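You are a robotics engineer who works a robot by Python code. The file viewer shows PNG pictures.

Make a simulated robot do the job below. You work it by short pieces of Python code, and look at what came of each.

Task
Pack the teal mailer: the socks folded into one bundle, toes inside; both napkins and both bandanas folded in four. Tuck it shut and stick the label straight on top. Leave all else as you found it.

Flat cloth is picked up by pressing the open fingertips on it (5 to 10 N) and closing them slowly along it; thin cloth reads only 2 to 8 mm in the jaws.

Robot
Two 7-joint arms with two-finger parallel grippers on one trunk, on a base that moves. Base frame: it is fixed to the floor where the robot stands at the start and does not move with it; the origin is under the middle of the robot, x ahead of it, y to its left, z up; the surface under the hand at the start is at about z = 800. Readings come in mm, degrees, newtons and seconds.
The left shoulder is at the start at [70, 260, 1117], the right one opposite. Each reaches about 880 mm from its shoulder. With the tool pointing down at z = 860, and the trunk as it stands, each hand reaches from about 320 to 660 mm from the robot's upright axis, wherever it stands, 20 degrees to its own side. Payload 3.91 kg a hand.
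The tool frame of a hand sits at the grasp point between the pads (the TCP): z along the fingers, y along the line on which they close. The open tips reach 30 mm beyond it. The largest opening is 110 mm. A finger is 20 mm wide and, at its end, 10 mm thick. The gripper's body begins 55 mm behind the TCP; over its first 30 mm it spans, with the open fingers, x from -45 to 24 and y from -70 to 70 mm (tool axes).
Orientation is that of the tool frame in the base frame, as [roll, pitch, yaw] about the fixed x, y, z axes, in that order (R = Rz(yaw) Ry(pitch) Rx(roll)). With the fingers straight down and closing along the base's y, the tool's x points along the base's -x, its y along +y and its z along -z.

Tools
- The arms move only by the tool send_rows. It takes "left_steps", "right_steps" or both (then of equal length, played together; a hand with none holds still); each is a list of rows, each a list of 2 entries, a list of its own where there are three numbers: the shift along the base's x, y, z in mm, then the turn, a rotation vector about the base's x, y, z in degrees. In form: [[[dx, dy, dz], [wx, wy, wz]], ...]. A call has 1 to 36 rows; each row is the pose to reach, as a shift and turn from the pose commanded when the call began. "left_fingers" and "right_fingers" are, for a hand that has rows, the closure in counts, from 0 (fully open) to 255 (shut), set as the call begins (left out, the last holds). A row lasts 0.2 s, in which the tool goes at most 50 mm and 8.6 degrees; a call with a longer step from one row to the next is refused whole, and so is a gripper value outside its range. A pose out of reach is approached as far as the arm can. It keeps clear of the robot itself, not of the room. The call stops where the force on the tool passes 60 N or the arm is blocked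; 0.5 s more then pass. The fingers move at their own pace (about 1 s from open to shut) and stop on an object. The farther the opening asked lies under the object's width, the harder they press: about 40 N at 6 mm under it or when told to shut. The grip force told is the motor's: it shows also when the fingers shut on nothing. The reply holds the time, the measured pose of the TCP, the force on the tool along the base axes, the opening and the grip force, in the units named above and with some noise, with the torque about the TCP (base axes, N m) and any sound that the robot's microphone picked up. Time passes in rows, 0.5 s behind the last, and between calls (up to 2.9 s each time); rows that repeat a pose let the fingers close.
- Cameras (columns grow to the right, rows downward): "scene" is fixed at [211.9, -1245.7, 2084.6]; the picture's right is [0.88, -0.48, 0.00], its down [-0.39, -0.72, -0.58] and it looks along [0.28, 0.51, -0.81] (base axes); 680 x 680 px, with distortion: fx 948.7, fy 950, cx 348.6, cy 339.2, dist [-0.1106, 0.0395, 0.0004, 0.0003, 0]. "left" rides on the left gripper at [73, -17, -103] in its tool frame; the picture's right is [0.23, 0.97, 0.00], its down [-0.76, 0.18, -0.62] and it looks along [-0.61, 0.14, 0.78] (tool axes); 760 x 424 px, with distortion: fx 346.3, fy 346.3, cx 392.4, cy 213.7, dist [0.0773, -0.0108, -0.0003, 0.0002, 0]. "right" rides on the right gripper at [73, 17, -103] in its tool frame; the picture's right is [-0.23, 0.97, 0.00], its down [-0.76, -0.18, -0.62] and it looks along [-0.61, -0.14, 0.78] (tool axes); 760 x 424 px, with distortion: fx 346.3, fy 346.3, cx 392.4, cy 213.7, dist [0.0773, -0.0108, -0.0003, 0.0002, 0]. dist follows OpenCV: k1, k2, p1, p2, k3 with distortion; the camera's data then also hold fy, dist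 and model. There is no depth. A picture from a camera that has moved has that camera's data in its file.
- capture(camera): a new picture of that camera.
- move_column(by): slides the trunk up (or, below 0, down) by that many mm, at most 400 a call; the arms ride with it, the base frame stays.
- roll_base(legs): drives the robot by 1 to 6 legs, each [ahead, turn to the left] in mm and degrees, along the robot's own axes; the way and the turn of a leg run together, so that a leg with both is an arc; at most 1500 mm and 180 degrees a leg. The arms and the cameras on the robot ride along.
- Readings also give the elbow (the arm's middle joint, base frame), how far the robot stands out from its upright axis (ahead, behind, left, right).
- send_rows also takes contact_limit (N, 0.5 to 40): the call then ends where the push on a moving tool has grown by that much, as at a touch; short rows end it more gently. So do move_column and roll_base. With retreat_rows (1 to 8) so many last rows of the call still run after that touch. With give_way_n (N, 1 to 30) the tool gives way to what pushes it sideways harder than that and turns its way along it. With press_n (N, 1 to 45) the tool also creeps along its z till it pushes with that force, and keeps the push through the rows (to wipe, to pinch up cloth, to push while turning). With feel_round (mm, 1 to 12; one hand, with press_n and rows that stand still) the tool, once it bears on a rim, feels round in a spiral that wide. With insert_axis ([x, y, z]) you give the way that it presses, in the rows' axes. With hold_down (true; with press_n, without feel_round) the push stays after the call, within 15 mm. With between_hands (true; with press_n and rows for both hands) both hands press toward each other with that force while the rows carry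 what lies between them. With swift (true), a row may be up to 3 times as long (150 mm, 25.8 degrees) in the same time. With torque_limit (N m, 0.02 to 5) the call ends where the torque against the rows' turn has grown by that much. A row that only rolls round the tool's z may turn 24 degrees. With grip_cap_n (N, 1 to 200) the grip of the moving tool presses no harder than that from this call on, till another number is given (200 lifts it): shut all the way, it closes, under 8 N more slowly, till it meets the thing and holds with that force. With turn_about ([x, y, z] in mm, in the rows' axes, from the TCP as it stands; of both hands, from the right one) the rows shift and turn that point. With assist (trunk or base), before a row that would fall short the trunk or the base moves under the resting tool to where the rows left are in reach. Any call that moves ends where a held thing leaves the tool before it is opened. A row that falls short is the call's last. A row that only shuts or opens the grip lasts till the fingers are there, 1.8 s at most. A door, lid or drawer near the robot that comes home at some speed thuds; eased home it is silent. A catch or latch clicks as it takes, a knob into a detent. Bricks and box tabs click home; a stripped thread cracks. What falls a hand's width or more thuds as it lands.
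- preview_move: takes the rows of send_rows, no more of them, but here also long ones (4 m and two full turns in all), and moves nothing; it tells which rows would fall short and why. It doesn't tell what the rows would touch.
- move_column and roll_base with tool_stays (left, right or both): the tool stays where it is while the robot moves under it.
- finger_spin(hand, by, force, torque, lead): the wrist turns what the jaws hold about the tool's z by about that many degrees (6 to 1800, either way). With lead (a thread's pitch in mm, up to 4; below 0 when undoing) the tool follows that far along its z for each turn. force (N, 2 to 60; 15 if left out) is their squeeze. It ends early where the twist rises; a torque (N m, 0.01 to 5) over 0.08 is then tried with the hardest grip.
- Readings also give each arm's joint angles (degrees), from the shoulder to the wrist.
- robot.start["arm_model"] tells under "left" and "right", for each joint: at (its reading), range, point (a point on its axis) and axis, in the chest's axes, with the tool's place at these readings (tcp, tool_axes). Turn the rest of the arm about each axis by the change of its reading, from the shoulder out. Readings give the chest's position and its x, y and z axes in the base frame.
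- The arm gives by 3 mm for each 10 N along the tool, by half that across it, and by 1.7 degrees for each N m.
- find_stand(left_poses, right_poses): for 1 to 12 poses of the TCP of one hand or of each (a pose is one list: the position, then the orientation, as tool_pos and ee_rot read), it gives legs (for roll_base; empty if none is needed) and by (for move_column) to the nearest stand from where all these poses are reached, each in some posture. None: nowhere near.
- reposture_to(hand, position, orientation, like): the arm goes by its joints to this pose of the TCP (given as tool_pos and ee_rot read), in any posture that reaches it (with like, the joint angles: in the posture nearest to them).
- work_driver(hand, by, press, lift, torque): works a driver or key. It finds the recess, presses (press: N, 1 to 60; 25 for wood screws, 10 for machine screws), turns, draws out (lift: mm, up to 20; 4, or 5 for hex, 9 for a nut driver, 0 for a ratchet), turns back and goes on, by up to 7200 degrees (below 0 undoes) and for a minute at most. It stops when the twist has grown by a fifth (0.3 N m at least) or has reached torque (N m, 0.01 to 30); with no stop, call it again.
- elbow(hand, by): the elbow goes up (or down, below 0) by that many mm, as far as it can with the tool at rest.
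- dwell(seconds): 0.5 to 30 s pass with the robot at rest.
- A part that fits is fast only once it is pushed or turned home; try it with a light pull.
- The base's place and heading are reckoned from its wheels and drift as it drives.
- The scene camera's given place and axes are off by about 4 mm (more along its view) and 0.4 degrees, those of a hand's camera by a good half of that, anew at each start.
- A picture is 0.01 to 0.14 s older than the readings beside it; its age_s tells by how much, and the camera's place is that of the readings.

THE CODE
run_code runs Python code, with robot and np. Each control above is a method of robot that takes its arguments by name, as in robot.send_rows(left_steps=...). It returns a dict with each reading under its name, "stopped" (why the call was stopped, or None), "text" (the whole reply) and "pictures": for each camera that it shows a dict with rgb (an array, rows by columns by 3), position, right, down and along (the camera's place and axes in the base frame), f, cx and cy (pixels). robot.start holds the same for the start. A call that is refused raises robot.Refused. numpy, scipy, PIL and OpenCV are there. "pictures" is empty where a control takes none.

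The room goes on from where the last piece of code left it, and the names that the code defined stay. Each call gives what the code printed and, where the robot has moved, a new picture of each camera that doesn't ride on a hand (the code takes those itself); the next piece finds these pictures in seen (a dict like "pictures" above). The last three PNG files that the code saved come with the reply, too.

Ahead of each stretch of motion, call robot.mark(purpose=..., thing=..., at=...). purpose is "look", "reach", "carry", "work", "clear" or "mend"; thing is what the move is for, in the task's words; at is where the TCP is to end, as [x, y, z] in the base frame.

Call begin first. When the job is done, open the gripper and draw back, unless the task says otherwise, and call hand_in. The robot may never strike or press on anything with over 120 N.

Request:
begin()

```text
The code runs in /workdir/runs/start0.
clock: 0.0
left_tool_pos: [504.4, -25.0, 961.2]
left_ee_rot: [179.9, 0.0, -180.0]
left_contact_force: [0.0, 0.0, 0.0]
left_ft_torque: [0.0, 0.0, 0.0]
left_gripper_width: 109.9
left_grip_force: 0.1
left_joint angles: [131.6, -12.6, -135.0, 91.5, -33.4, 39.1, -162.3]
left_elbow: [357.0, 156.0, 1342.0]
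right_tool_pos: [446.9, -474.9, 993.8]
right_ee_rot: [180.0, 0.0, 180.0]
right_contact_force: [0.0, 0.0, 0.0]
right_ft_torque: [0.0, 0.0, 0.0]
right_gripper_width: 109.9
right_grip_force: 0.1
right_joint angles: [-26.5, 135.2, 13.8, 110.1, -56.1, 29.9, 135.8]
right_elbow: [219.0, -522.0, 1348.0]
trunk travel left (down, up): [-627.0, 313.0]
robot x, y, heading: [-1.2, -0.0, -0.2]
stands out: [560.0, 280.0, 330.0, 600.0]
chest position: [0.2, -0.3, 1116.8]
chest axes: [[1.0, 0.0, -0.0002], [0.0, 1.0, 0.0002], [0.0002, -0.0002, 1.0]]
at 0 s; pictures: scene
```

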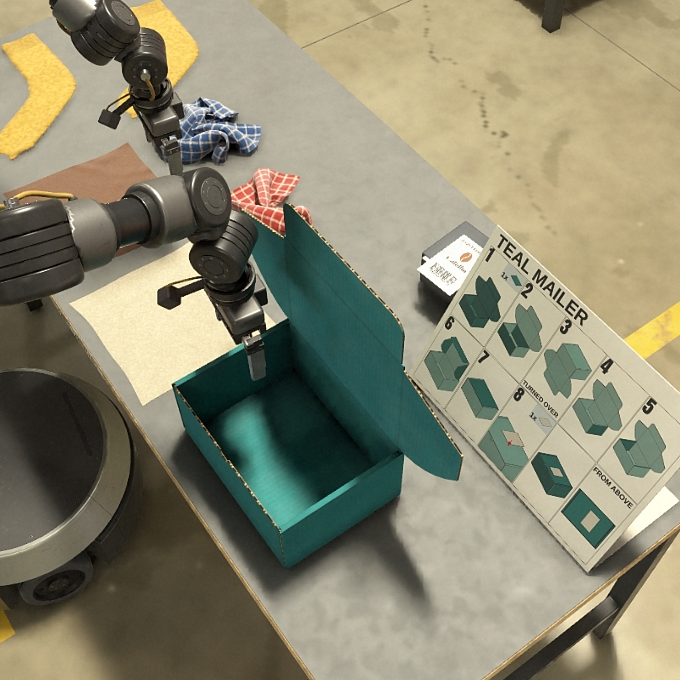

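```python
import os, cv2
from PIL import Image
print(os.getcwd(), os.listdir('.'))
print(robot.start.keys())
print({k:(v if k!='pictures' else None) for k,v in robot.start.items()})
P={}
for c in ['scene','left','right']:
    r=robot.capture(camera=c)
    p=r['pictures'][c]; P[c]=p
    print(c,{k:v for k,v in p.items() if k!='rgb'})
    im=Image.fromarray(p['rgb']); im=im.resize((im.width*2,im.height*2),Image.LANCZOS); im.save(f'{c}0.png')
print([m for m in dir(robot) if not m.startswith('_')])
```

```text
/workdir/runs/start0 ['now.json', '.link', '.new', '.mark', '.shown', 'printed.txt', 'pics']
dict_keys(['stopped', 'text', 'clock', 'left_tool_pos', 'left_ee_rot', 'left_contact_force', 'left_ft_torque', 'left_gripper_width', 'left_grip_force', 'left_joint angles', 'left_elbow', 'right_tool_pos', 'right_ee_rot', 'right_contact_force', 'right_ft_torque', 'right_gripper_width', 'right_grip_force', 'right_joint angles', 'right_elbow', 'trunk travel left (down, up)', 'robot x, y, heading', 'stands out', 'chest position', 'chest axes', 'pictures', 'arm_model'])
{'stopped': None, 'text': 'clock: 0.0\nleft_tool_pos: [504.4, -25.0, 961.2]\nleft_ee_rot: [179.9, 0.0, -180.0]\nleft_contact_force: [0.0, 0.0, 0.0]\nleft_ft_torque: [0.0, 0.0, 0.0]\nleft_gripper_width: 109.9\nleft_grip_force: 0.1\nleft_joint angles: [131.6, -12.6, -135.0, 91.5, -33.4, 39.1, -162.3]\nleft_elbow: [357.0, 156.0, 1342.0]\nright_tool_pos: [446.9, -474.9, 993.8]\nright_ee_rot: [180.0, 0.0, 180.0]\nright_contact_force: [0.0, 0.0, 0.0]\nright_ft_torque: [0.0, 0.0, 0.0]\nright_gripper_width: 109.9\nright_grip_force: 0.1\nright_joint angles: [-26.5, 135.2, 13.8, 110.1, -56.1, 29.9, 135.8]\nright_elbow: [219.0, -522.0, 1348.0]\ntrunk travel left (down, up): [-627.0, 313.0]\nrobot x, y, heading: [-1.2, -0.0, -0.2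]\nstands out: [560.0, 280.0, 330.0, 600.0]\nchest position: [0.2, -0.3, 1116.8]\nchest axes: [[1.0, 0.0, -0.0002], [0.0, 1.0, 0.0002], [0.0002, -0.0002, 1.0]]', 'clock': 0.0, 'left_tool_pos': [504.4, -25.0, 961.2], 'left_ee_rot': [179.9, 0.0, -180.0], 'left_contact_force': [0.0, 0.0, 0.0], 'left_ft_torque': [0.0, 0.0, 0.0], 'left_gripper_width': 109.9, 'left_grip_force': 0.1, 'left_joint angles': [131.6, -12.6, -135.0, 91.5, -33.4, 39.1, -162.3], 'left_elbow': [357.0, 156.0, 1342.0], 'right_tool_pos': [446.9, -474.9, 993.8], 'right_ee_rot': [180.0, 0.0, 180.0], 'right_contact_force': [0.0, 0.0, 0.0], 'right_ft_torque': [0.0, 0.0, 0.0], 'right_gripper_width': 109.9, 'right_grip_force': 0.1, 'right_joint angles': [-26.5, 135.2, 13.8, 110.1, -56.1, 29.9, 135.8], 'right_elbow': [219.0, -522.0, 1348.0], 'trunk travel left (down, up)': [-627.0, 313.0], 'robot x, y, heading': [-1.2, -0.0, -0.2], 'stands out': [560.0, 280.0, 330.0, 600.0], 'chest position': [0.2, -0.3, 1116.8], 'chest axes': [[1.0, 0.0, -0.0002], [0.0, 1.0, 0.0002], [0.0002, -0.0002, 1.0]], 'pictures': None, 'arm_model': {'left': {'at': [131.57, -12.6, -134.95, 91.5, -33.45, 39.13, -162.29], 'range': [[-66.0, 170.0], [-23.0, 147.0], [-147.0, 147.0], [2.0, 144.0], [-84.0, 84.0], [-115.0, 115.0], [-172.0, 172.0]], 'point': [[69.8, 188.1, 0.0], [69.8, 260.4, 0.0], [152.7, 235.7, 73.5], [357.0, 156.5, 225.5], [457.5, -9.7, 94.8], [504.1, -24.6, 34.7], [504.1, -24.6, -20.3]], 'axis': [[0.0, -1.0, 0.0002], [-0.6636, 0.0002, 0.7481], [-0.7301, 0.218, -0.6477], [0.5849, 0.6894, -0.4273], [-0.7391, 0.236, -0.6309], [0.3039, 0.9527, 0.0004], [0.0001, -0.0004, 1.0]], 'slides': [False, False, False, False, False, False, False], 'tcp': [504.1, -24.5, -155.3], 'tool_axes': [[-1.0, -0.0003, 0.0001], [-0.0003, 1.0, 0.0004], [-0.0001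, 0.0004, -1.0]]}, 'right': {'at': [-26.54, 135.18, 13.77, 110.07, -56.06, 29.86, 135.76], 'range': [[-66.0, 170.0], [-23.0, 147.0], [-147.0, 147.0], [2.0, 144.0], [-84.0, 84.0], [-115.0, 115.0], [-172.0, 172.0]], 'point': [[69.8, -187.5, 0.1], [69.8, -259.9, 0.1], [105.8, -339.9, 72.2], [219.0, -521.3, 231.6], [418.8, -447.1, 134.6], [446.5, -474.1, 67.4], [446.5, -474.2, 12.4]], 'axis': [[0.0, -1.0, 0.0002], [-0.8947, 0.0001, 0.4467], [0.3168, -0.7047, 0.6348], [0.0929, 0.6892, 0.7186], [0.6215, -0.604, 0.4989], [0.6972, 0.7168, -0.0006], [0.0005, -0.0013, -1.0]], 'slides': [False, False, False, False, False, False, False], 'tcp': [446.6, -474.4, -122.6], 'tool_axes': [[-1.0, -0.0006, -0.0005], [-0.0006, 1.0, -0.0013], [0.0005, -0.0013, -1.0]]}}}
scene {'position': array([  211.9, -1245.7,  2084.6]), 'right': array([ 0.879 , -0.4767,  0.    ]), 'down': array([-0.3879, -0.7152, -0.5813]), 'along': array([ 0.2771,  0.511 , -0.8137]), 'f': 948.7, 'cx': 348.6, 'cy': 339.2, 'fy': 950.0, 'dist': array([-0.1106,  0.0395,  0.0004,  0.0003,  0.    ]), 'model': 'radial', 'age_s': 0.106}
left {'position': array([ 431.7,  -41.9, 1063.4]), 'right': array([-2.279e-01,  9.737e-01,  5.000e-04]), 'down': array([0.7623, 0.1782, 0.6221]), 'along': array([ 0.6057,  0.1422, -0.7829]), 'f': 346.3, 'cx': 392.4, 'cy': 213.7, 'fy': 346.3, 'dist': array([ 0.0773, -0.0108, -0.0003,  0.0002,  0.    ]), 'model': 'radial', 'age_s': 0.081}
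right {'position': array([ 373.6, -458.3, 1097.2]), 'right': array([ 0.2261,  0.9741, -0.0017]), 'down': array([ 0.7622, -0.1759,  0.6229]), 'along': array([ 0.6065, -0.1422, -0.7822]), 'f': 346.3, 'cx': 392.4, 'cy': 213.7, 'fy': 346.3, 'dist': array([ 0.0773, -0.0108, -0.0003,  0.0002,  0.    ]), 'model': 'radial', 'age_s': 0.109}
['Refused', 'start']
at 0 s; pictures: scene0.png, left0.png, right0.png
```

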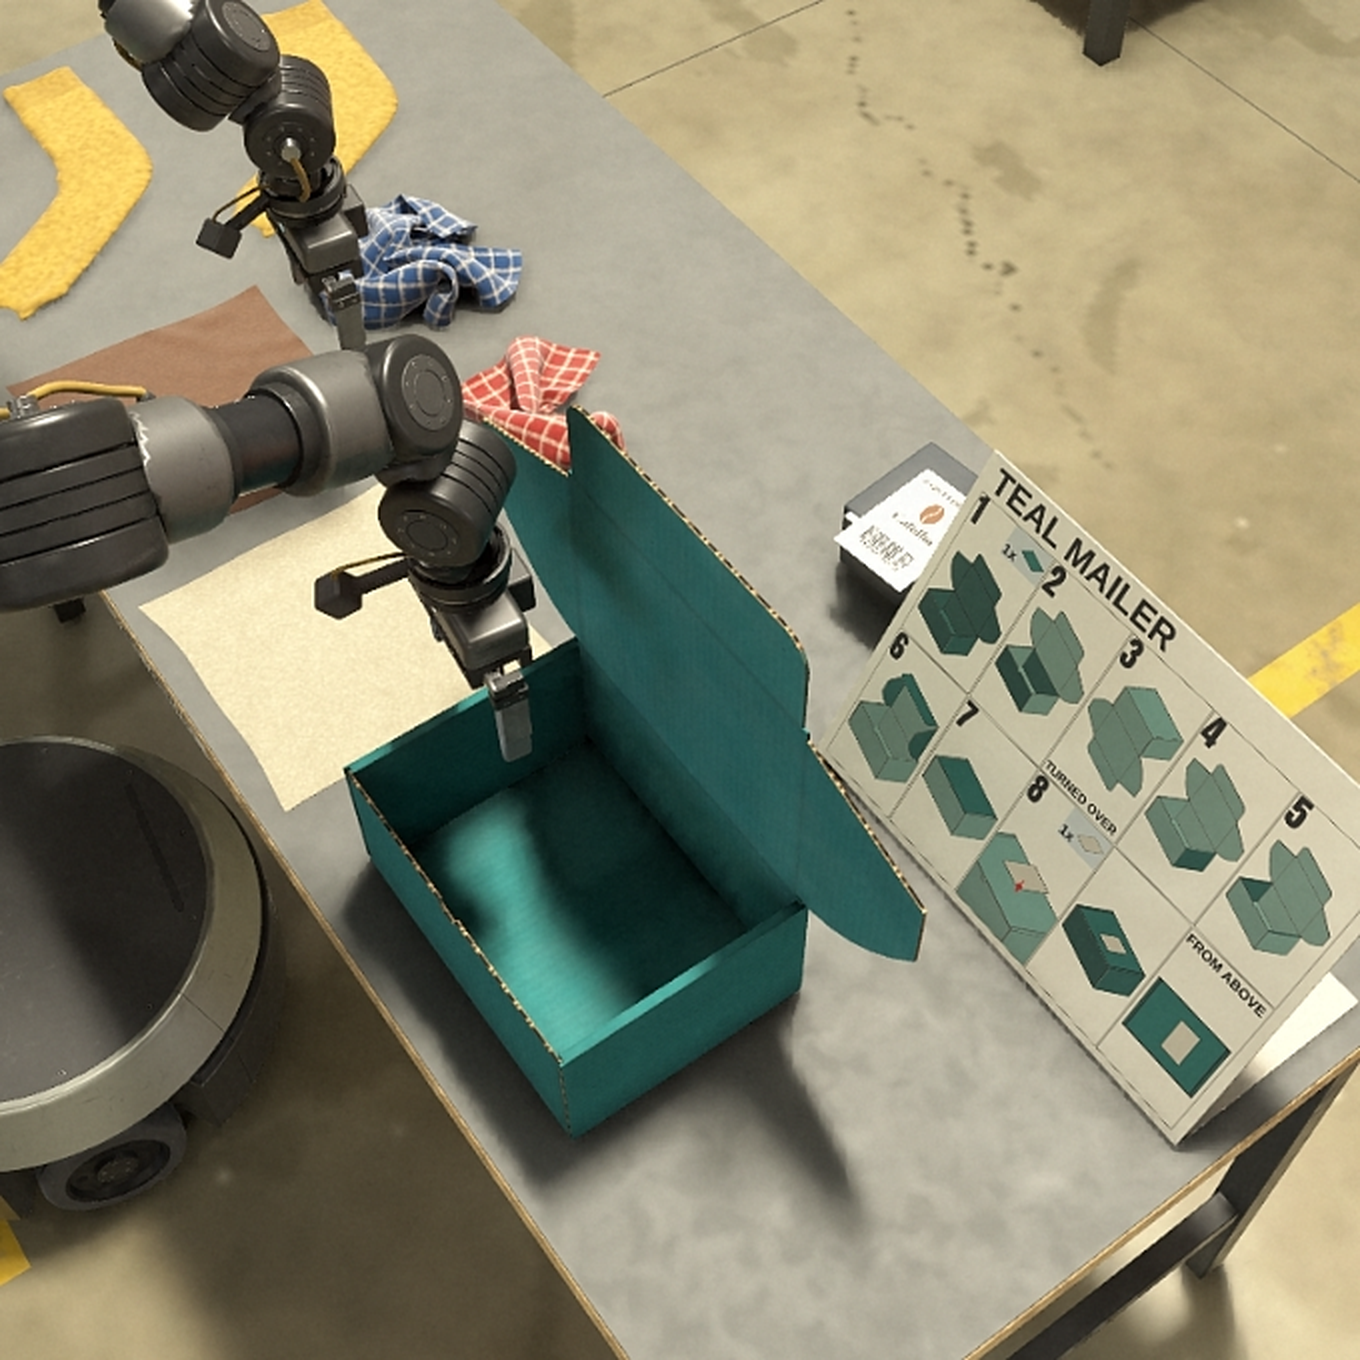

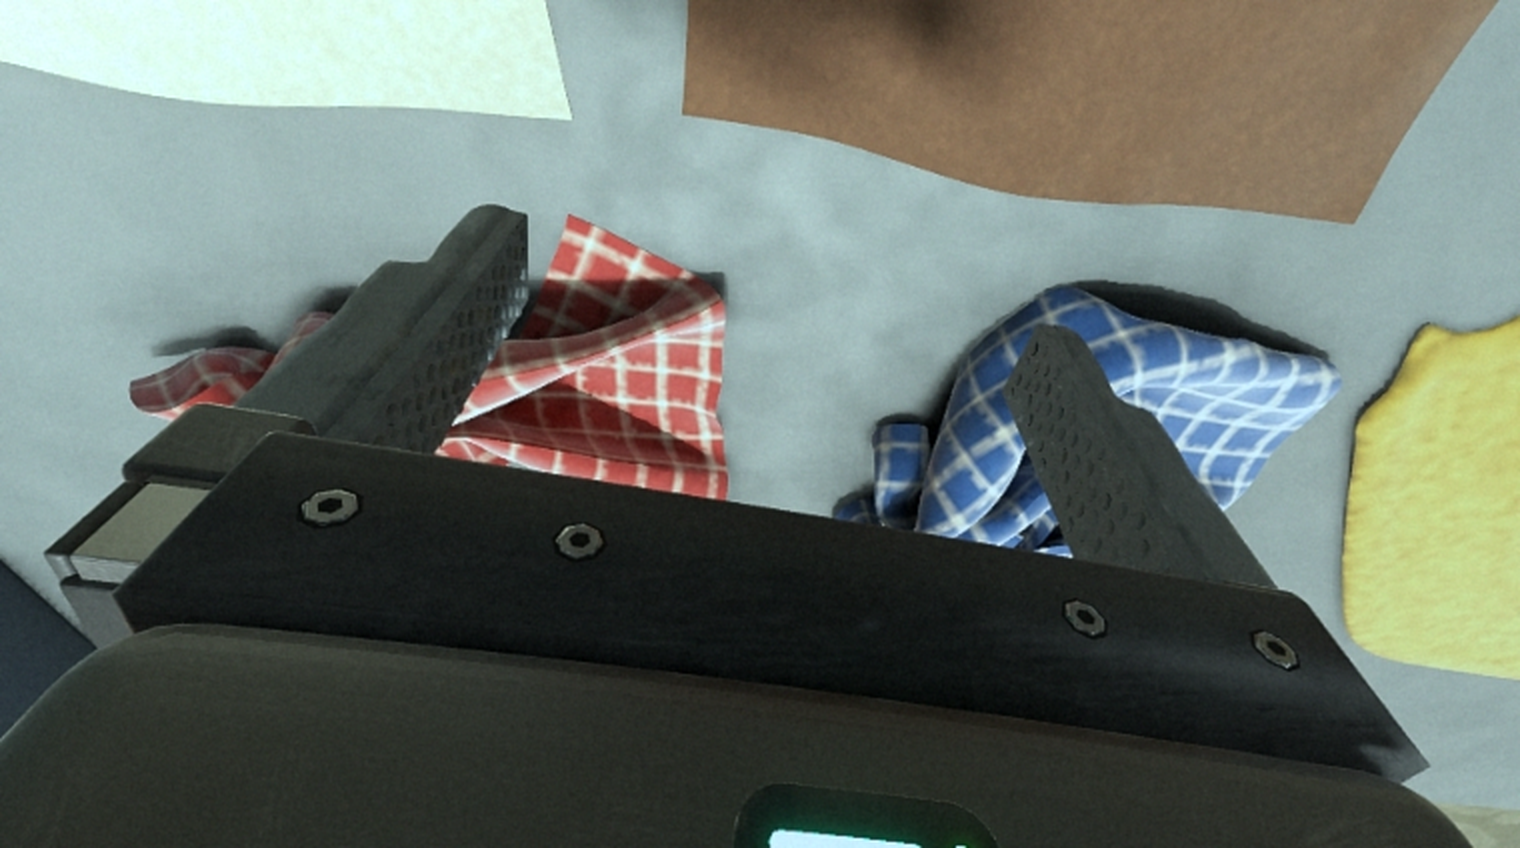

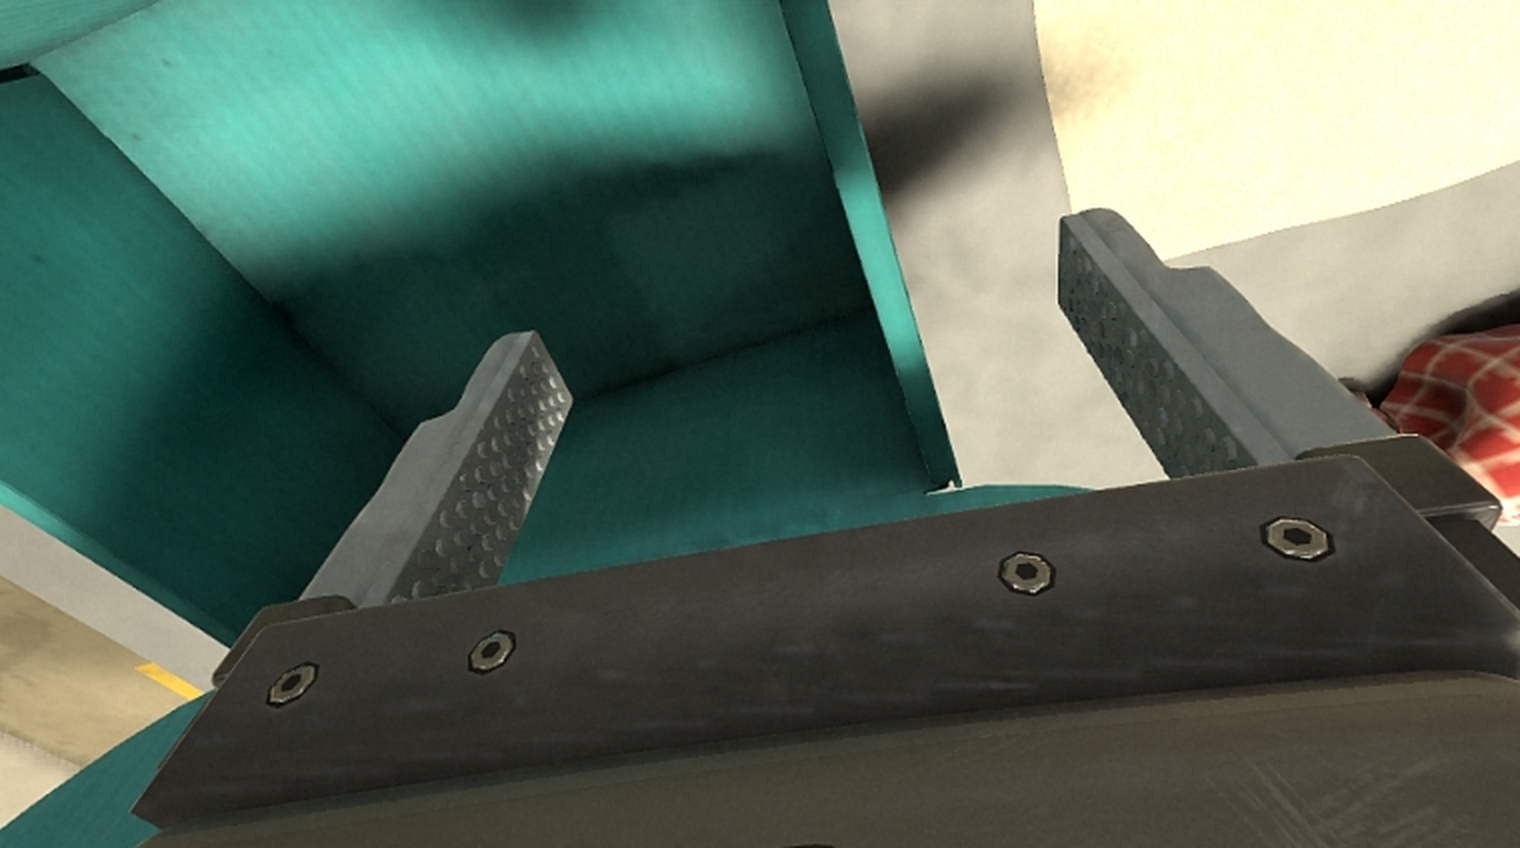

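```python
from scipy.spatial.transform import Rotation as Rot
def Kof(p): return np.array([[p['f'],0,p['cx']],[0,p.get('fy',p['f']),p['cy']],[0,0,1.]])
def Rof(p): return np.array([p['right'],p['down'],p['along']],float)
def proj(p,X):
    X=np.asarray(X,float).reshape(-1,3)
    c=(X-p['position'])@Rof(p).T
    z=np.maximum(c[:,2],1e-6); x=c[:,0]/z; y=c[:,1]/z
    k1,k2,p1,p2,k3=p['dist']; r2=x*x+y*y
    r2c=np.minimum(r2,2.5)
    d=1+k1*r2c+k2*r2c**2+k3*r2c**3
    xd=x*d+2*p1*x*y+p2*(r2+2*x*x); yd=y*d+p1*(r2+2*y*y)+2*p2*x*y
    return np.c_[p['f']*xd+p['cx'],p.get('fy',p['f'])*yd+p['cy']]
def ray(p,uv):
    uv=np.asarray(uv,float).reshape(-1,1,2)
    n=cv2.undistortPointsIter(uv,Kof(p),np.array(p['dist'],float),None,None,(3,50,1e-9)).reshape(-1,2) if hasattr(cv2,'undistortPointsIter') else cv2.undistortPoints(uv,Kof(p),np.array(p['dist'],float)).reshape(-1,2)
    d=np.c_[n,np.ones(len(n))]@Rof(p)
    return d/np.linalg.norm(d,axis=1,keepdims=True)
def onz(p,uv,z=800):
    d=ray(p,uv); t=(z-p['position'][2])/d[:,2]
    return p['position']+d*t[:,None]
def tri(obs):
    A=np.zeros((3,3));b=np.zeros(3)
    for p,uv in obs:
        d=ray(p,uv)[0];M=np.eye(3)-np.outer(d,d);A+=M;b+=M@p['position']
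    X=np.linalg.solve(A,b)
    return X,[np.round(proj(p,X)[0]-uv,1) for p,uv in obs]
def ortho(p,x0,x1,y0,y1,z=800,s=1.0,grid=50,name=None):
    # up = +x, left = +y
    H=int((x1-x0)*s);W=int((y1-y0)*s)
    xs=x1-(np.arange(H)+.5)/s; ys=y1-(np.arange(W)+.5)/s
    XX,YY=np.meshgrid(xs,ys,indexing='ij')
    uv=proj(p,np.c_[XX.ravel(),YY.ravel(),np.full(XX.size,z)]).astype(np.float32)
    im=cv2.remap(np.ascontiguousarray(p['rgb']),uv[:,0].reshape(H,W),uv[:,1].reshape(H,W),cv2.INTER_CUBIC)
    if grid:
        ov=im.copy()
        for x in range(int(np.ceil(x0/grid))*grid,int(x1)+1,grid):
            r=int((x1-x)*s); cv2.line(ov,(0,r),(W,r),(0,255,255),1)
        for y in range(int(np.ceil(y0/grid))*grid,int(y1)+1,grid):
            c=int((y1-y)*s); cv2.line(ov,(c,0),(c,H),(0,255,255),1)
        im=cv2.addWeighted(ov,.3,im,.7,0)
        for x in range(int(np.ceil(x0/grid))*grid,int(x1)+1,grid):
            cv2.putText(im,str(x),(2,int((x1-x)*s)-2),0,.42,(255,0,255),1,cv2.LINE_AA)
        for y in range(int(np.ceil(y0/grid))*grid,int(y1)+1,grid):
            cv2.putText(im,str(y),(int((y1-y)*s)+2,12),0,.42,(255,0,255),1,cv2.LINE_AA)
    if name: Image.fromarray(im).save(name)
    return im
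def cap(c,n=1):
    ps=[robot.capture(camera=c)['pictures'][c] for i in range(n)]
    p=dict(ps[-1]); p['rgb']=np.mean([q['rgb'].astype(float) for q in ps],0).round().astype(np.uint8)
    return p
def crop(p,u0,v0,u1,v1,s=4,name='crop.png',gamma=1.0):
    a=p['rgb'][v0:v1,u0:u1]
    if gamma!=1: a=(255*(a/255.)**gamma).astype(np.uint8)
    im=Image.fromarray(a).resize((int((u1-u0)*s),int((v1-v0)*s)),Image.LANCZOS)
    if name: im.save(name)
    return np.array(im)
S0=cap('scene',8)
ortho(S0,200,1050,-950,750,s=1.0,name='o.png')
src=np.float32([[497,225],[700,385],[589,571],[410,378]])
M=cv2.getPerspectiveTransform(src,np.float32([[0,0],[1500,0],[1500,1050],[0,1050]]))
Image.fromarray(cv2.warpPerspective(S0['rgb'],M,(1500,1050),flags=cv2.INTER_LANCZOS4)).save('card.png')
crop(S0,160,180,500,590,s=4,name='box.png',gamma=.7);
```

```text
at 0 s; pictures: o.png, card.png, box.png
```

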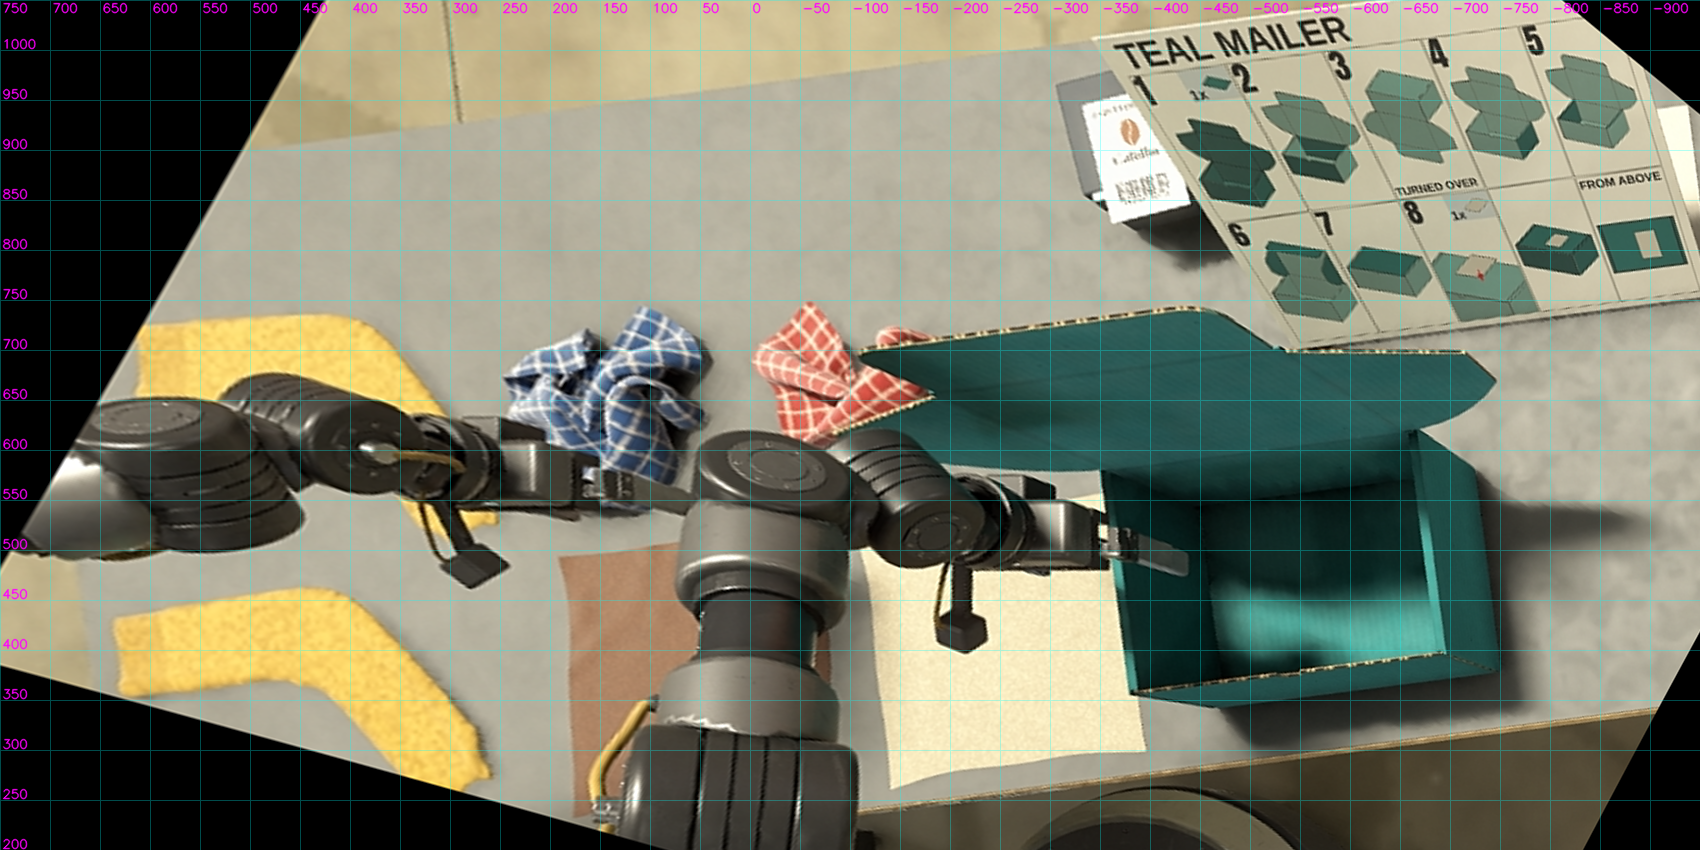

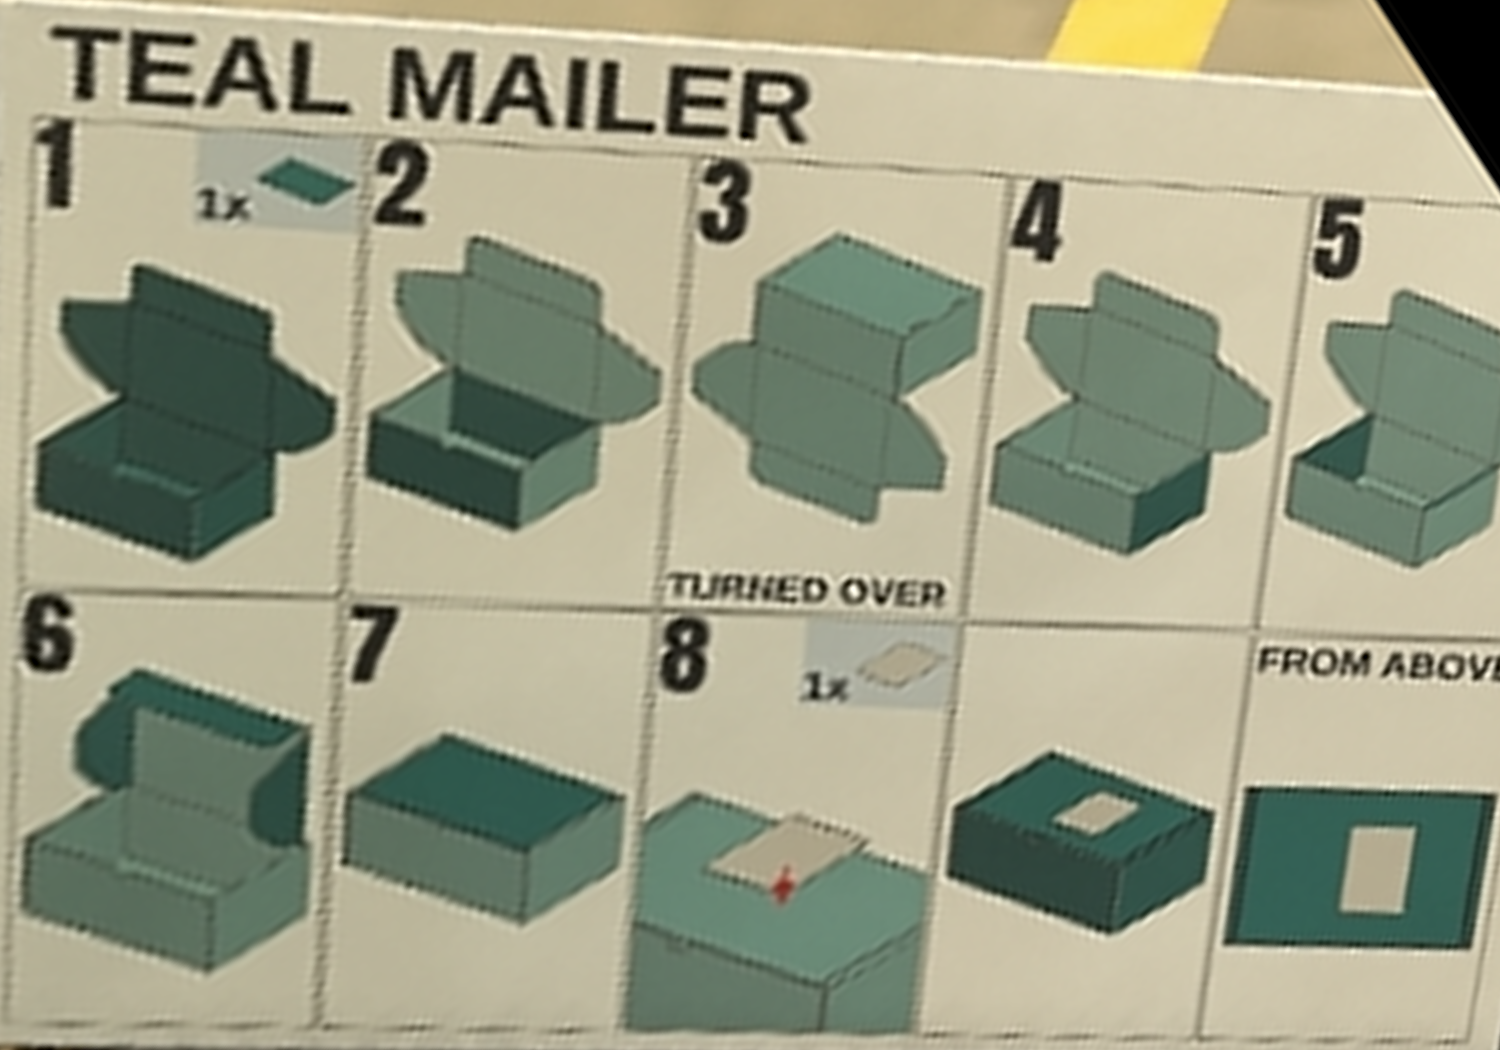

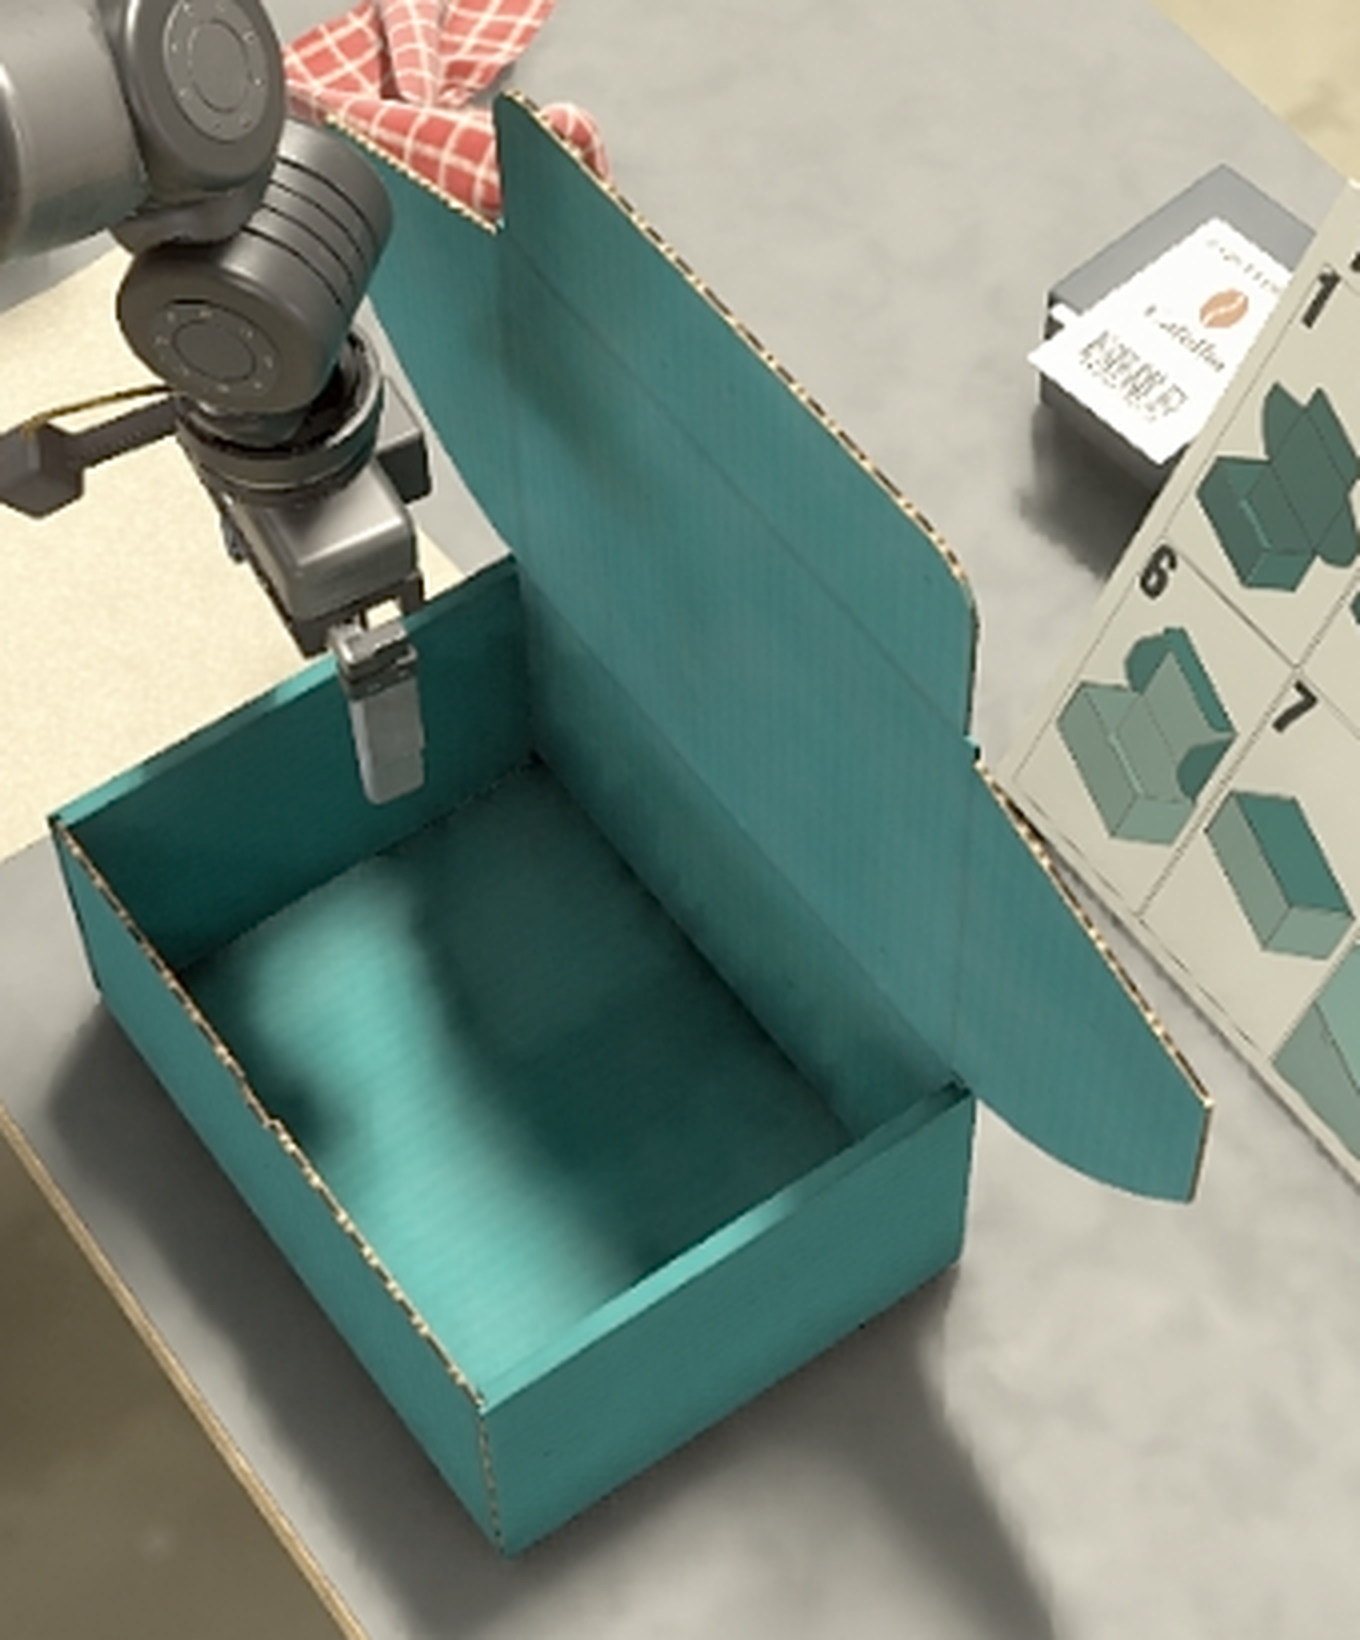

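```python
import time
print(os.cpu_count())
np.set_printoptions(precision=1,suppress=True,linewidth=160)
c4=lambda u,v:(160+u/4-.5,180+v/4-.5)
for n,b,t in [('FL',(100,1000),(52,820)),('FR',(508,1558),(487,1410)),('BR',(960,1258),(975,1097))]:
    B=onz(S0,c4(*b))[0]
    zs=np.arange(850,960,.5); e=[np.linalg.norm(onz(S0,c4(*t),z)[0][:2]-B[:2]) for z in zs]
    print(n,B,zs[np.argmin(e)],round(min(e),1))
# table edge
print('edge',onz(S0,[[52,298],[150,439],[312,679],[680,525],[486,679],[250,0],[490,226]]))
print('leg foot',onz(S0,[[35,310],[603,637]],0))
print('axis',proj(S0,[[0,0,0],[0,0,300],[0,0,800],[280,0,300]]))
# napkin corner by two cameras
L0=P['left'];R0=P['right']
print(tri([(S0,(129,143)),(L0,(677.5,111.5))]))
print(onz(L0,[[677.5,111.5],[341,57],[285,60]]),onz(S0,[[129,143],[70,303.5],[142,405]]))
a=ortho(L0,330,800,-350,450,s=1.5,name='ol.png'); b=ortho(R0,300,700,-800,-150,s=1.5,name='or.png')
AM=robot.start['arm_model']
def fk(h,q,full=False):
    m=AM[h]; R=np.eye(3); t=np.zeros(3); pts=[];axs=[]
    for i in range(7):
        p=np.array(m['point'][i]);a=np.array(m['axis'][i]);a=a/np.linalg.norm(a)
        pts.append(R@p+t);axs.append(R@a)
        Ri=Rot.from_rotvec(a*np.radians(q[i]-m['at'][i])).as_matrix()
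        t=R@(p-Ri@p)+t; R=R@Ri
    tcp=R@np.array(m['tcp'])+t; Rt=R@np.array(m['tool_axes']).T
    return (tcp,Rt,np.array(pts),np.array(axs)) if full else (tcp,Rt)
print(fk('left',[0]*7,True)); print(fk('right',[0]*7,True))
```

```text
2
FL [ 341. -469.  800.] 929.0 0.9
FR [ 379.6 -750.5  800. ] 928.0 0.1
BR [ 580.9 -724.8  800. ] 924.5 0.4
edge [[  238.3  -116.    800. ]
 [  286.7  -459.2   800. ]
 [  339.8  -906.7   800. ]
 [  920.   -970.    800. ]
 [  544.6 -1018.8   800. ]
 [  904.3   503.1   800. ]
 [  997.4  -339.    800. ]]
leg foot [[ 198.8  569.7    0. ]
 [1032.4 -927.2    0. ]]
axis [[ 28.3 505. ]
 [ -9.8 444.5]
 [-96.4 303.9]
 [110.  392.9]]
(array([500.5, 226.7, 763.5]), [array([-0.9,  0.6]), array([-1.5,  2.6])])
[[490.2 193.6 800. ]
 [506.2 -61.6 800. ]
 [517.6 -99.7 800. ]] [[ 494.7  186.6  800. ]
 [ 262.4 -143.   800. ]
 [ 298.4 -395.1  800. ]]
(array([  69.8,  260.4, -877.9]), array([[-1.,  0.,  0.],
       [ 0.,  1., -0.],
       [-0., -0., -1.]]), array([[  69.8,  188.1,    0. ],
       [  69.8,  260.4,   -0. ],
       [  69.8,  260.4, -113.5],
       [ 100.8,  260.4, -378.4],
       [  69.8,  260.3, -610.4],
       [  69.8,  260.4, -687.9],
       [  69.8,  260.4, -742.9]]), array([[ 0., -1.,  0.],
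       [ 1.,  0.,  0.],
       [-0.,  0.,  1.],
       [-0., -1.,  0.],
       [ 1., -0.,  0.],
       [-0., -1.,  0.],
       [-0.,  0.,  1.]]))
(array([  70. , -260.3, -878. ]), array([[-1.,  0.,  0.],
       [ 0.,  1., -0.],
       [-0., -0., -1.]]), array([[  69.8, -187.5,    0.1],
       [  69.8, -259.9,    0.1],
       [  69.8, -260. , -113.5],
       [ 100.9, -260.1, -378.3],
       [  69.9, -260.2, -610.5],
       [  69.9, -260.2, -688. ],
       [  69.9, -260.2, -743. ]]), array([[ 0., -1.,  0.],
       [-1.,  0., -0.],
       [ 0., -0., -1.],
       [ 0., -1.,  0.],
       [-1., -0., -0.],
       [-0., -1.,  0.],
       [ 0., -0., -1.]]))
at 0 s; pictures: ol.png, or.png
```

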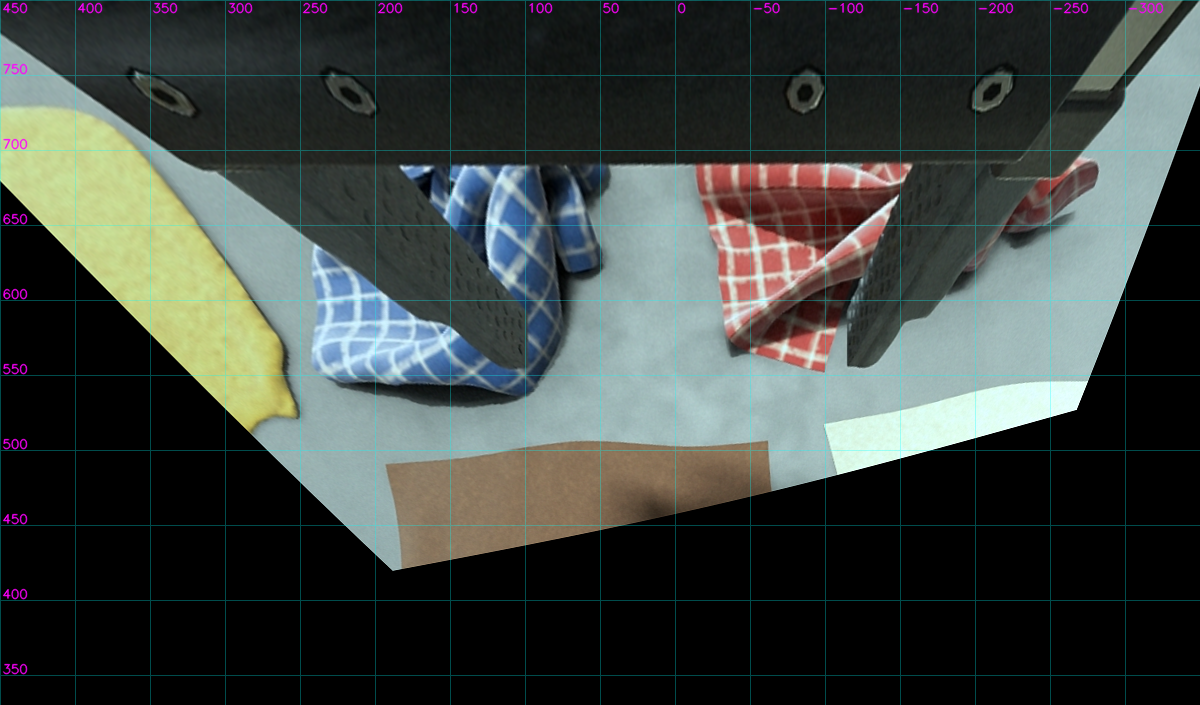

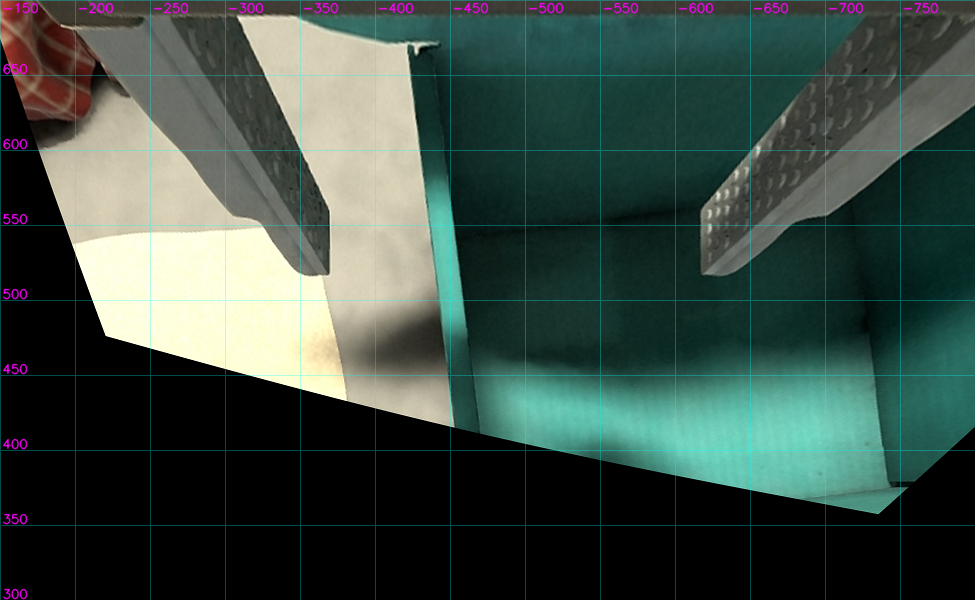

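```python
from scipy.interpolate import PchipInterpolator
from scipy.optimize import least_squares
ST=dict(robot.start)
D0=np.diag([-1.,1,-1])
def Rz(a): return Rot.from_euler('z',a,degrees=True).as_matrix()
def Rv(ax,a): ax=np.array(ax,float); return Rot.from_rotvec(ax/np.linalg.norm(ax)*np.radians(a)).as_matrix()
def RD(yaw=0,pitch=0,roll=0):
    # pitch>0: fingers point away from the camera side (forward at yaw 0); roll>0: fingers point to tool +y (left at yaw 0)
    return Rz(yaw)@Rv([0,1,0],-pitch)@Rv([1,0,0],roll)@D0
def eul(R): return Rot.from_matrix(R).as_euler('xyz',degrees=True)
def pose(h): return np.array(ST[h+'_tool_pos'],float),Rot.from_euler('xyz',ST[h+'_ee_rot'],degrees=True).as_matrix()
def cnt(w): return int(np.clip(round(255*(1-w/110.)),0,255))
def show(r,hs=('left','right')):
    for h in hs:
        print(' ',h,np.array(r[h+'_tool_pos']),np.array(r[h+'_ee_rot']),'F',np.array(r[h+'_contact_force']),'w',r[h+'_gripper_width'],'g',r[h+'_grip_force'],'q',np.round(r[h+'_joint angles']).astype(int))
    ex=[l for l in r['text'].split('\n') if not l.startswith(('left_','right_','clock','trunk travel','robot x','stands out','chest '))]
    print('  t',r['clock'],'stopped',r['stopped'],'|',' / '.join(ex))
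def upd(r,hs=('left','right'),quiet=False):
    ST.update({k:v for k,v in r.items() if k!='pictures'})
    if not quiet: show(r,hs)
    return r
def dense(ws,N=400):
    # ws: list of (p,R); knots evenly spaced in the given parameter
    ps=np.array([w[0] for w in ws],float); R0=ws[0][1]
    qs=Rot.from_matrix([w[1] for w in ws]).as_quat()
    for i in range(1,len(qs)):
        if qs[i]@qs[i-1]<0: qs[i]*=-1
    return ps,qs
def plan(L=None,R=None,v=42,w=7.5,ease=True,n=None,start=None,lin=False):
    hs={h:[(start[h] if start else pose(h))]+[(np.array(p,float),r) for p,r in W] for h,W in (('left',L),('right',R)) if W}
    K=max(len(x) for x in hs.values()); assert all(len(x)==K for x in hs.values())
    seg=np.zeros(K-1)
    for W in hs.values():
        for i in range(K-1):
            seg[i]=max(seg[i],np.linalg.norm(W[i+1][0]-W[i][0])/v,np.degrees(Rot.from_matrix(W[i+1][1]@W[i][1].T).magnitude())/w,1e-3)
    T=np.r_[0,np.cumsum(seg)]; s=np.linspace(0,T[-1],1500); F={}; dl=np.zeros(len(s)-1)
    for h,W in hs.items():
        ps,qs=dense(W)
        if lin:
            from scipy.interpolate import interp1d
            fp=interp1d(T,ps,axis=0);fq=interp1d(T,qs,axis=0)
        else: fp=PchipInterpolator(T,ps);fq=PchipInterpolator(T,qs)
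        F[h]=(fp,fq); rr=Rot.from_quat(fq(s))
        dl=np.maximum(dl,np.maximum(np.linalg.norm(np.diff(fp(s),axis=0),axis=1)/v,np.degrees((rr[1:]*rr[:-1].inv()).magnitude())/w))
    C=np.r_[0,np.cumsum(dl+1e-9)]
    m=n or max(1,int(np.ceil(C[-1]+(1.0 if ease and C[-1]>1.5 else 0)-1e-3)))
    wt=np.ones(m)
    if ease and m>=3 and C[-1]>1.5: wt[0]=.55;wt[-1]=.45
    ts=np.clip(np.interp(np.cumsum(wt)/wt.sum()*C[-1],C,s),0,T[-1])
    return {h:[(F[h][0](t),Rot.from_quat(F[h][1](t)).as_matrix()) for t in ts] for h in hs}
def rows(pl,hold=0):
    out={}
    for h,W in pl.items():
        p0,R0=pose(h); rs=[[np.round(p-p0,2).tolist(),np.round(np.degrees(Rot.from_matrix(r@R0.T).as_rotvec()),3).tolist()] for p,r in W]
        out[h+'_steps']=rs+[rs[-1]]*hold
    return out
def prev(pl):
    r=robot.preview_move(**rows(pl)); print('preview:',r['text'][:700]); return r
def run(pl,lw=None,rw=None,hold=0,quiet=False,**kw):
    n=len(next(iter(pl.values())))
    for i in range(0,n,36-hold):
        sub={h:W[i:i+36-hold] for h,W in pl.items()}
        a=rows(sub,hold if i+36-hold>=n else 0)
        if lw is not None: a['left_fingers']=cnt(lw)
        if rw is not None: a['right_fingers']=cnt(rw)
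        r=upd(robot.send_rows(**a,**kw),tuple(pl),quiet)
        if r['stopped']: break
    return r
def still(hs,n=3,lw=None,rw=None,**kw):
    a={h+'_steps':[[[0,0,0],[0,0,0]]]*n for h in hs}
    if lw is not None: a['left_fingers']=cnt(lw)
    if rw is not None: a['right_fingers']=cnt(rw)
    return upd(robot.send_rows(**a,**kw),hs)
def ik(h,p,R,q0,base=None,cz=None,reg=0.02):
    base=base if base is not None else ST['robot x, y, heading']; cz=cz or ST['chest position'][2]
    Rb=Rz(base[2]); pc=Rb.T@(np.array(p,float)-np.array([base[0],base[1],cz])); Rc=Rb.T@R
    lo,hi=np.array(AM[h]['range']).T; mid=(lo+hi)/2; q0=np.clip(np.array(q0,float),lo+1.01,hi-1.01)
    def f(q):
        t,r=fk(h,q)
        return np.r_[t-pc,3*np.degrees(Rot.from_matrix(r@Rc.T).as_rotvec()),reg*(q-q0),1.5*((q-mid)/(hi-mid))**6]
    s=least_squares(f,q0,bounds=(lo+1,hi-1),max_nfev=60)
    pts=fk(h,s.x,True)[2]@Rb.T+np.array([base[0],base[1],cz])
    return s.x,np.linalg.norm(s.fun[:6]),pts
def chain(h,W,base=None,cz=None,q=None,sub=4):
    q=np.array(q if q is not None else ST[h+'_joint angles']); last=None
    for p,R in W:
        if last is not None:
            for k in range(1,sub):
                a=k/sub; Ri=Rot.from_rotvec(a*Rot.from_matrix(R@last[1].T).as_rotvec()).as_matrix()@last[1]
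                q,e,pts=ik(h,last[0]*(1-a)+a*np.array(p,float),Ri,q,base,cz)
        q,e,pts=ik(h,p,R,q,base,cz); last=(np.array(p,float),R)
        print(h,np.array(p,float),'q',q.round().astype(int),'err %.1f'%e,'elbow',pts[3].round())
    return q
B=(0,230,0)
sh=np.array([0,230,0])
chain('left',[(pose('left')[0]+sh,RD()),((400,500,1100),RD()),((688,575,832),RD(5)),((540,590,940),RD(5)),((395,600,835),RD(10))],B)
for y in (-50,130,40):
    print(y);chain('right',[(pose('right')[0]+sh,RD()),((360,200,1100),RD(y/2)),((565,305,832),RD(y)),((430,305,940),RD(y)),((300,300,835),RD(y+5))],B)
r=robot.find_stand(left_poses=[[688,575,832,*eul(RD(5))],[395,600,835,*eul(RD(10))]],right_poses=[[565,305,832,*eul(RD(-50))],[300,300,835,*eul(RD(-45))]]);print(r['text'])
```

```text
left [504.4 205.  961.2] q [ 130  -11 -132   91  -38   38 -165] err 0.0 elbow [ 364.  393. 1336.]
left [ 400.  500. 1100.] q [ 165   25 -146  130  -42   39 -171] err 35.5 elbow [ 184.  634. 1449.]
left [688. 575. 832.] q [ 111   20 -146   81  -43   11 -171] err 113.4 elbow [ 417.  601. 1222.]
left [540. 590. 940.] q [ 133   29 -146  115  -54    9 -171] err 81.1 elbow [ 337.  657. 1329.]
left [395. 600. 835.] q [ 102   53 -112  137  -83   -8 -171] err 35.5 elbow [ 319.  774. 1159.]
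-50
right [ 446.9 -244.9  993.8] q [-28 132  19 109 -62  29 134] err 0.0 elbow [ 219. -304. 1333.]
right [ 360.  200. 1100.] q [-63 146  99 114 -77  43 171] err 175.6 elbow [ 362. -216. 1273.]
right [565. 305. 832.] q [-65 146  44 121  -8  -9 171] err 276.7 elbow [ 374. -224. 1234.]
right [430. 305. 940.] q [-65 146  37 143  13 -33 171] err 248.4 elbow [ 374. -226. 1232.]
right [300. 300. 835.] q [-65 146  29 143   7 -15 171] err 255.9 elbow [ 373. -229. 1229.]
130
right [ 446.9 -244.9  993.8] q [-28 132  19 109 -62  29 134] err 0.0 elbow [ 219. -304. 1333.]
right [ 360.  200. 1100.] q [-50 146  90 132 -54  32 143] err 93.8 elbow [ 324. -216. 1329.]
right [565. 305. 832.] q [-65 146  54 120 -22   0  44] err 235.5 elbow [ 375. -221. 1239.]
right [430. 305. 940.] q [-65 146  70 130 -34   5  60] err 179.1 elbow [ 373. -217. 1247.]
right [300. 300. 835.] q [-65 146  56 143 -24  -3  55] err 209.8 elbow [ 375. -220. 1240.]
40
right [ 446.9 -244.9  993.8] q [-28 132  19 109 -62  29 134] err 0.0 elbow [ 219. -304. 1333.]
right [ 360.  200. 1100.] q [-53 146  91 128 -58  34 171] err 102.9 elbow [ 334. -216. 1316.]
right [565. 305. 832.] q [-65 146  54 120 -22   0 134] err 235.5 elbow [ 375. -221. 1239.]
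right [430. 305. 940.] q [-65 146  70 130 -34   5 150] err 179.1 elbow [ 373. -217. 1247.]
right [300. 300. 835.] q [-65 146  56 143 -24  -3 145] err 209.8 elbow [ 375. -220. 1240.]
legs: [[0.0, 56.3], [270.4, 0.0], [0.0, -41.3]]
by: 200.0
at 0 s; pictures: scene
```

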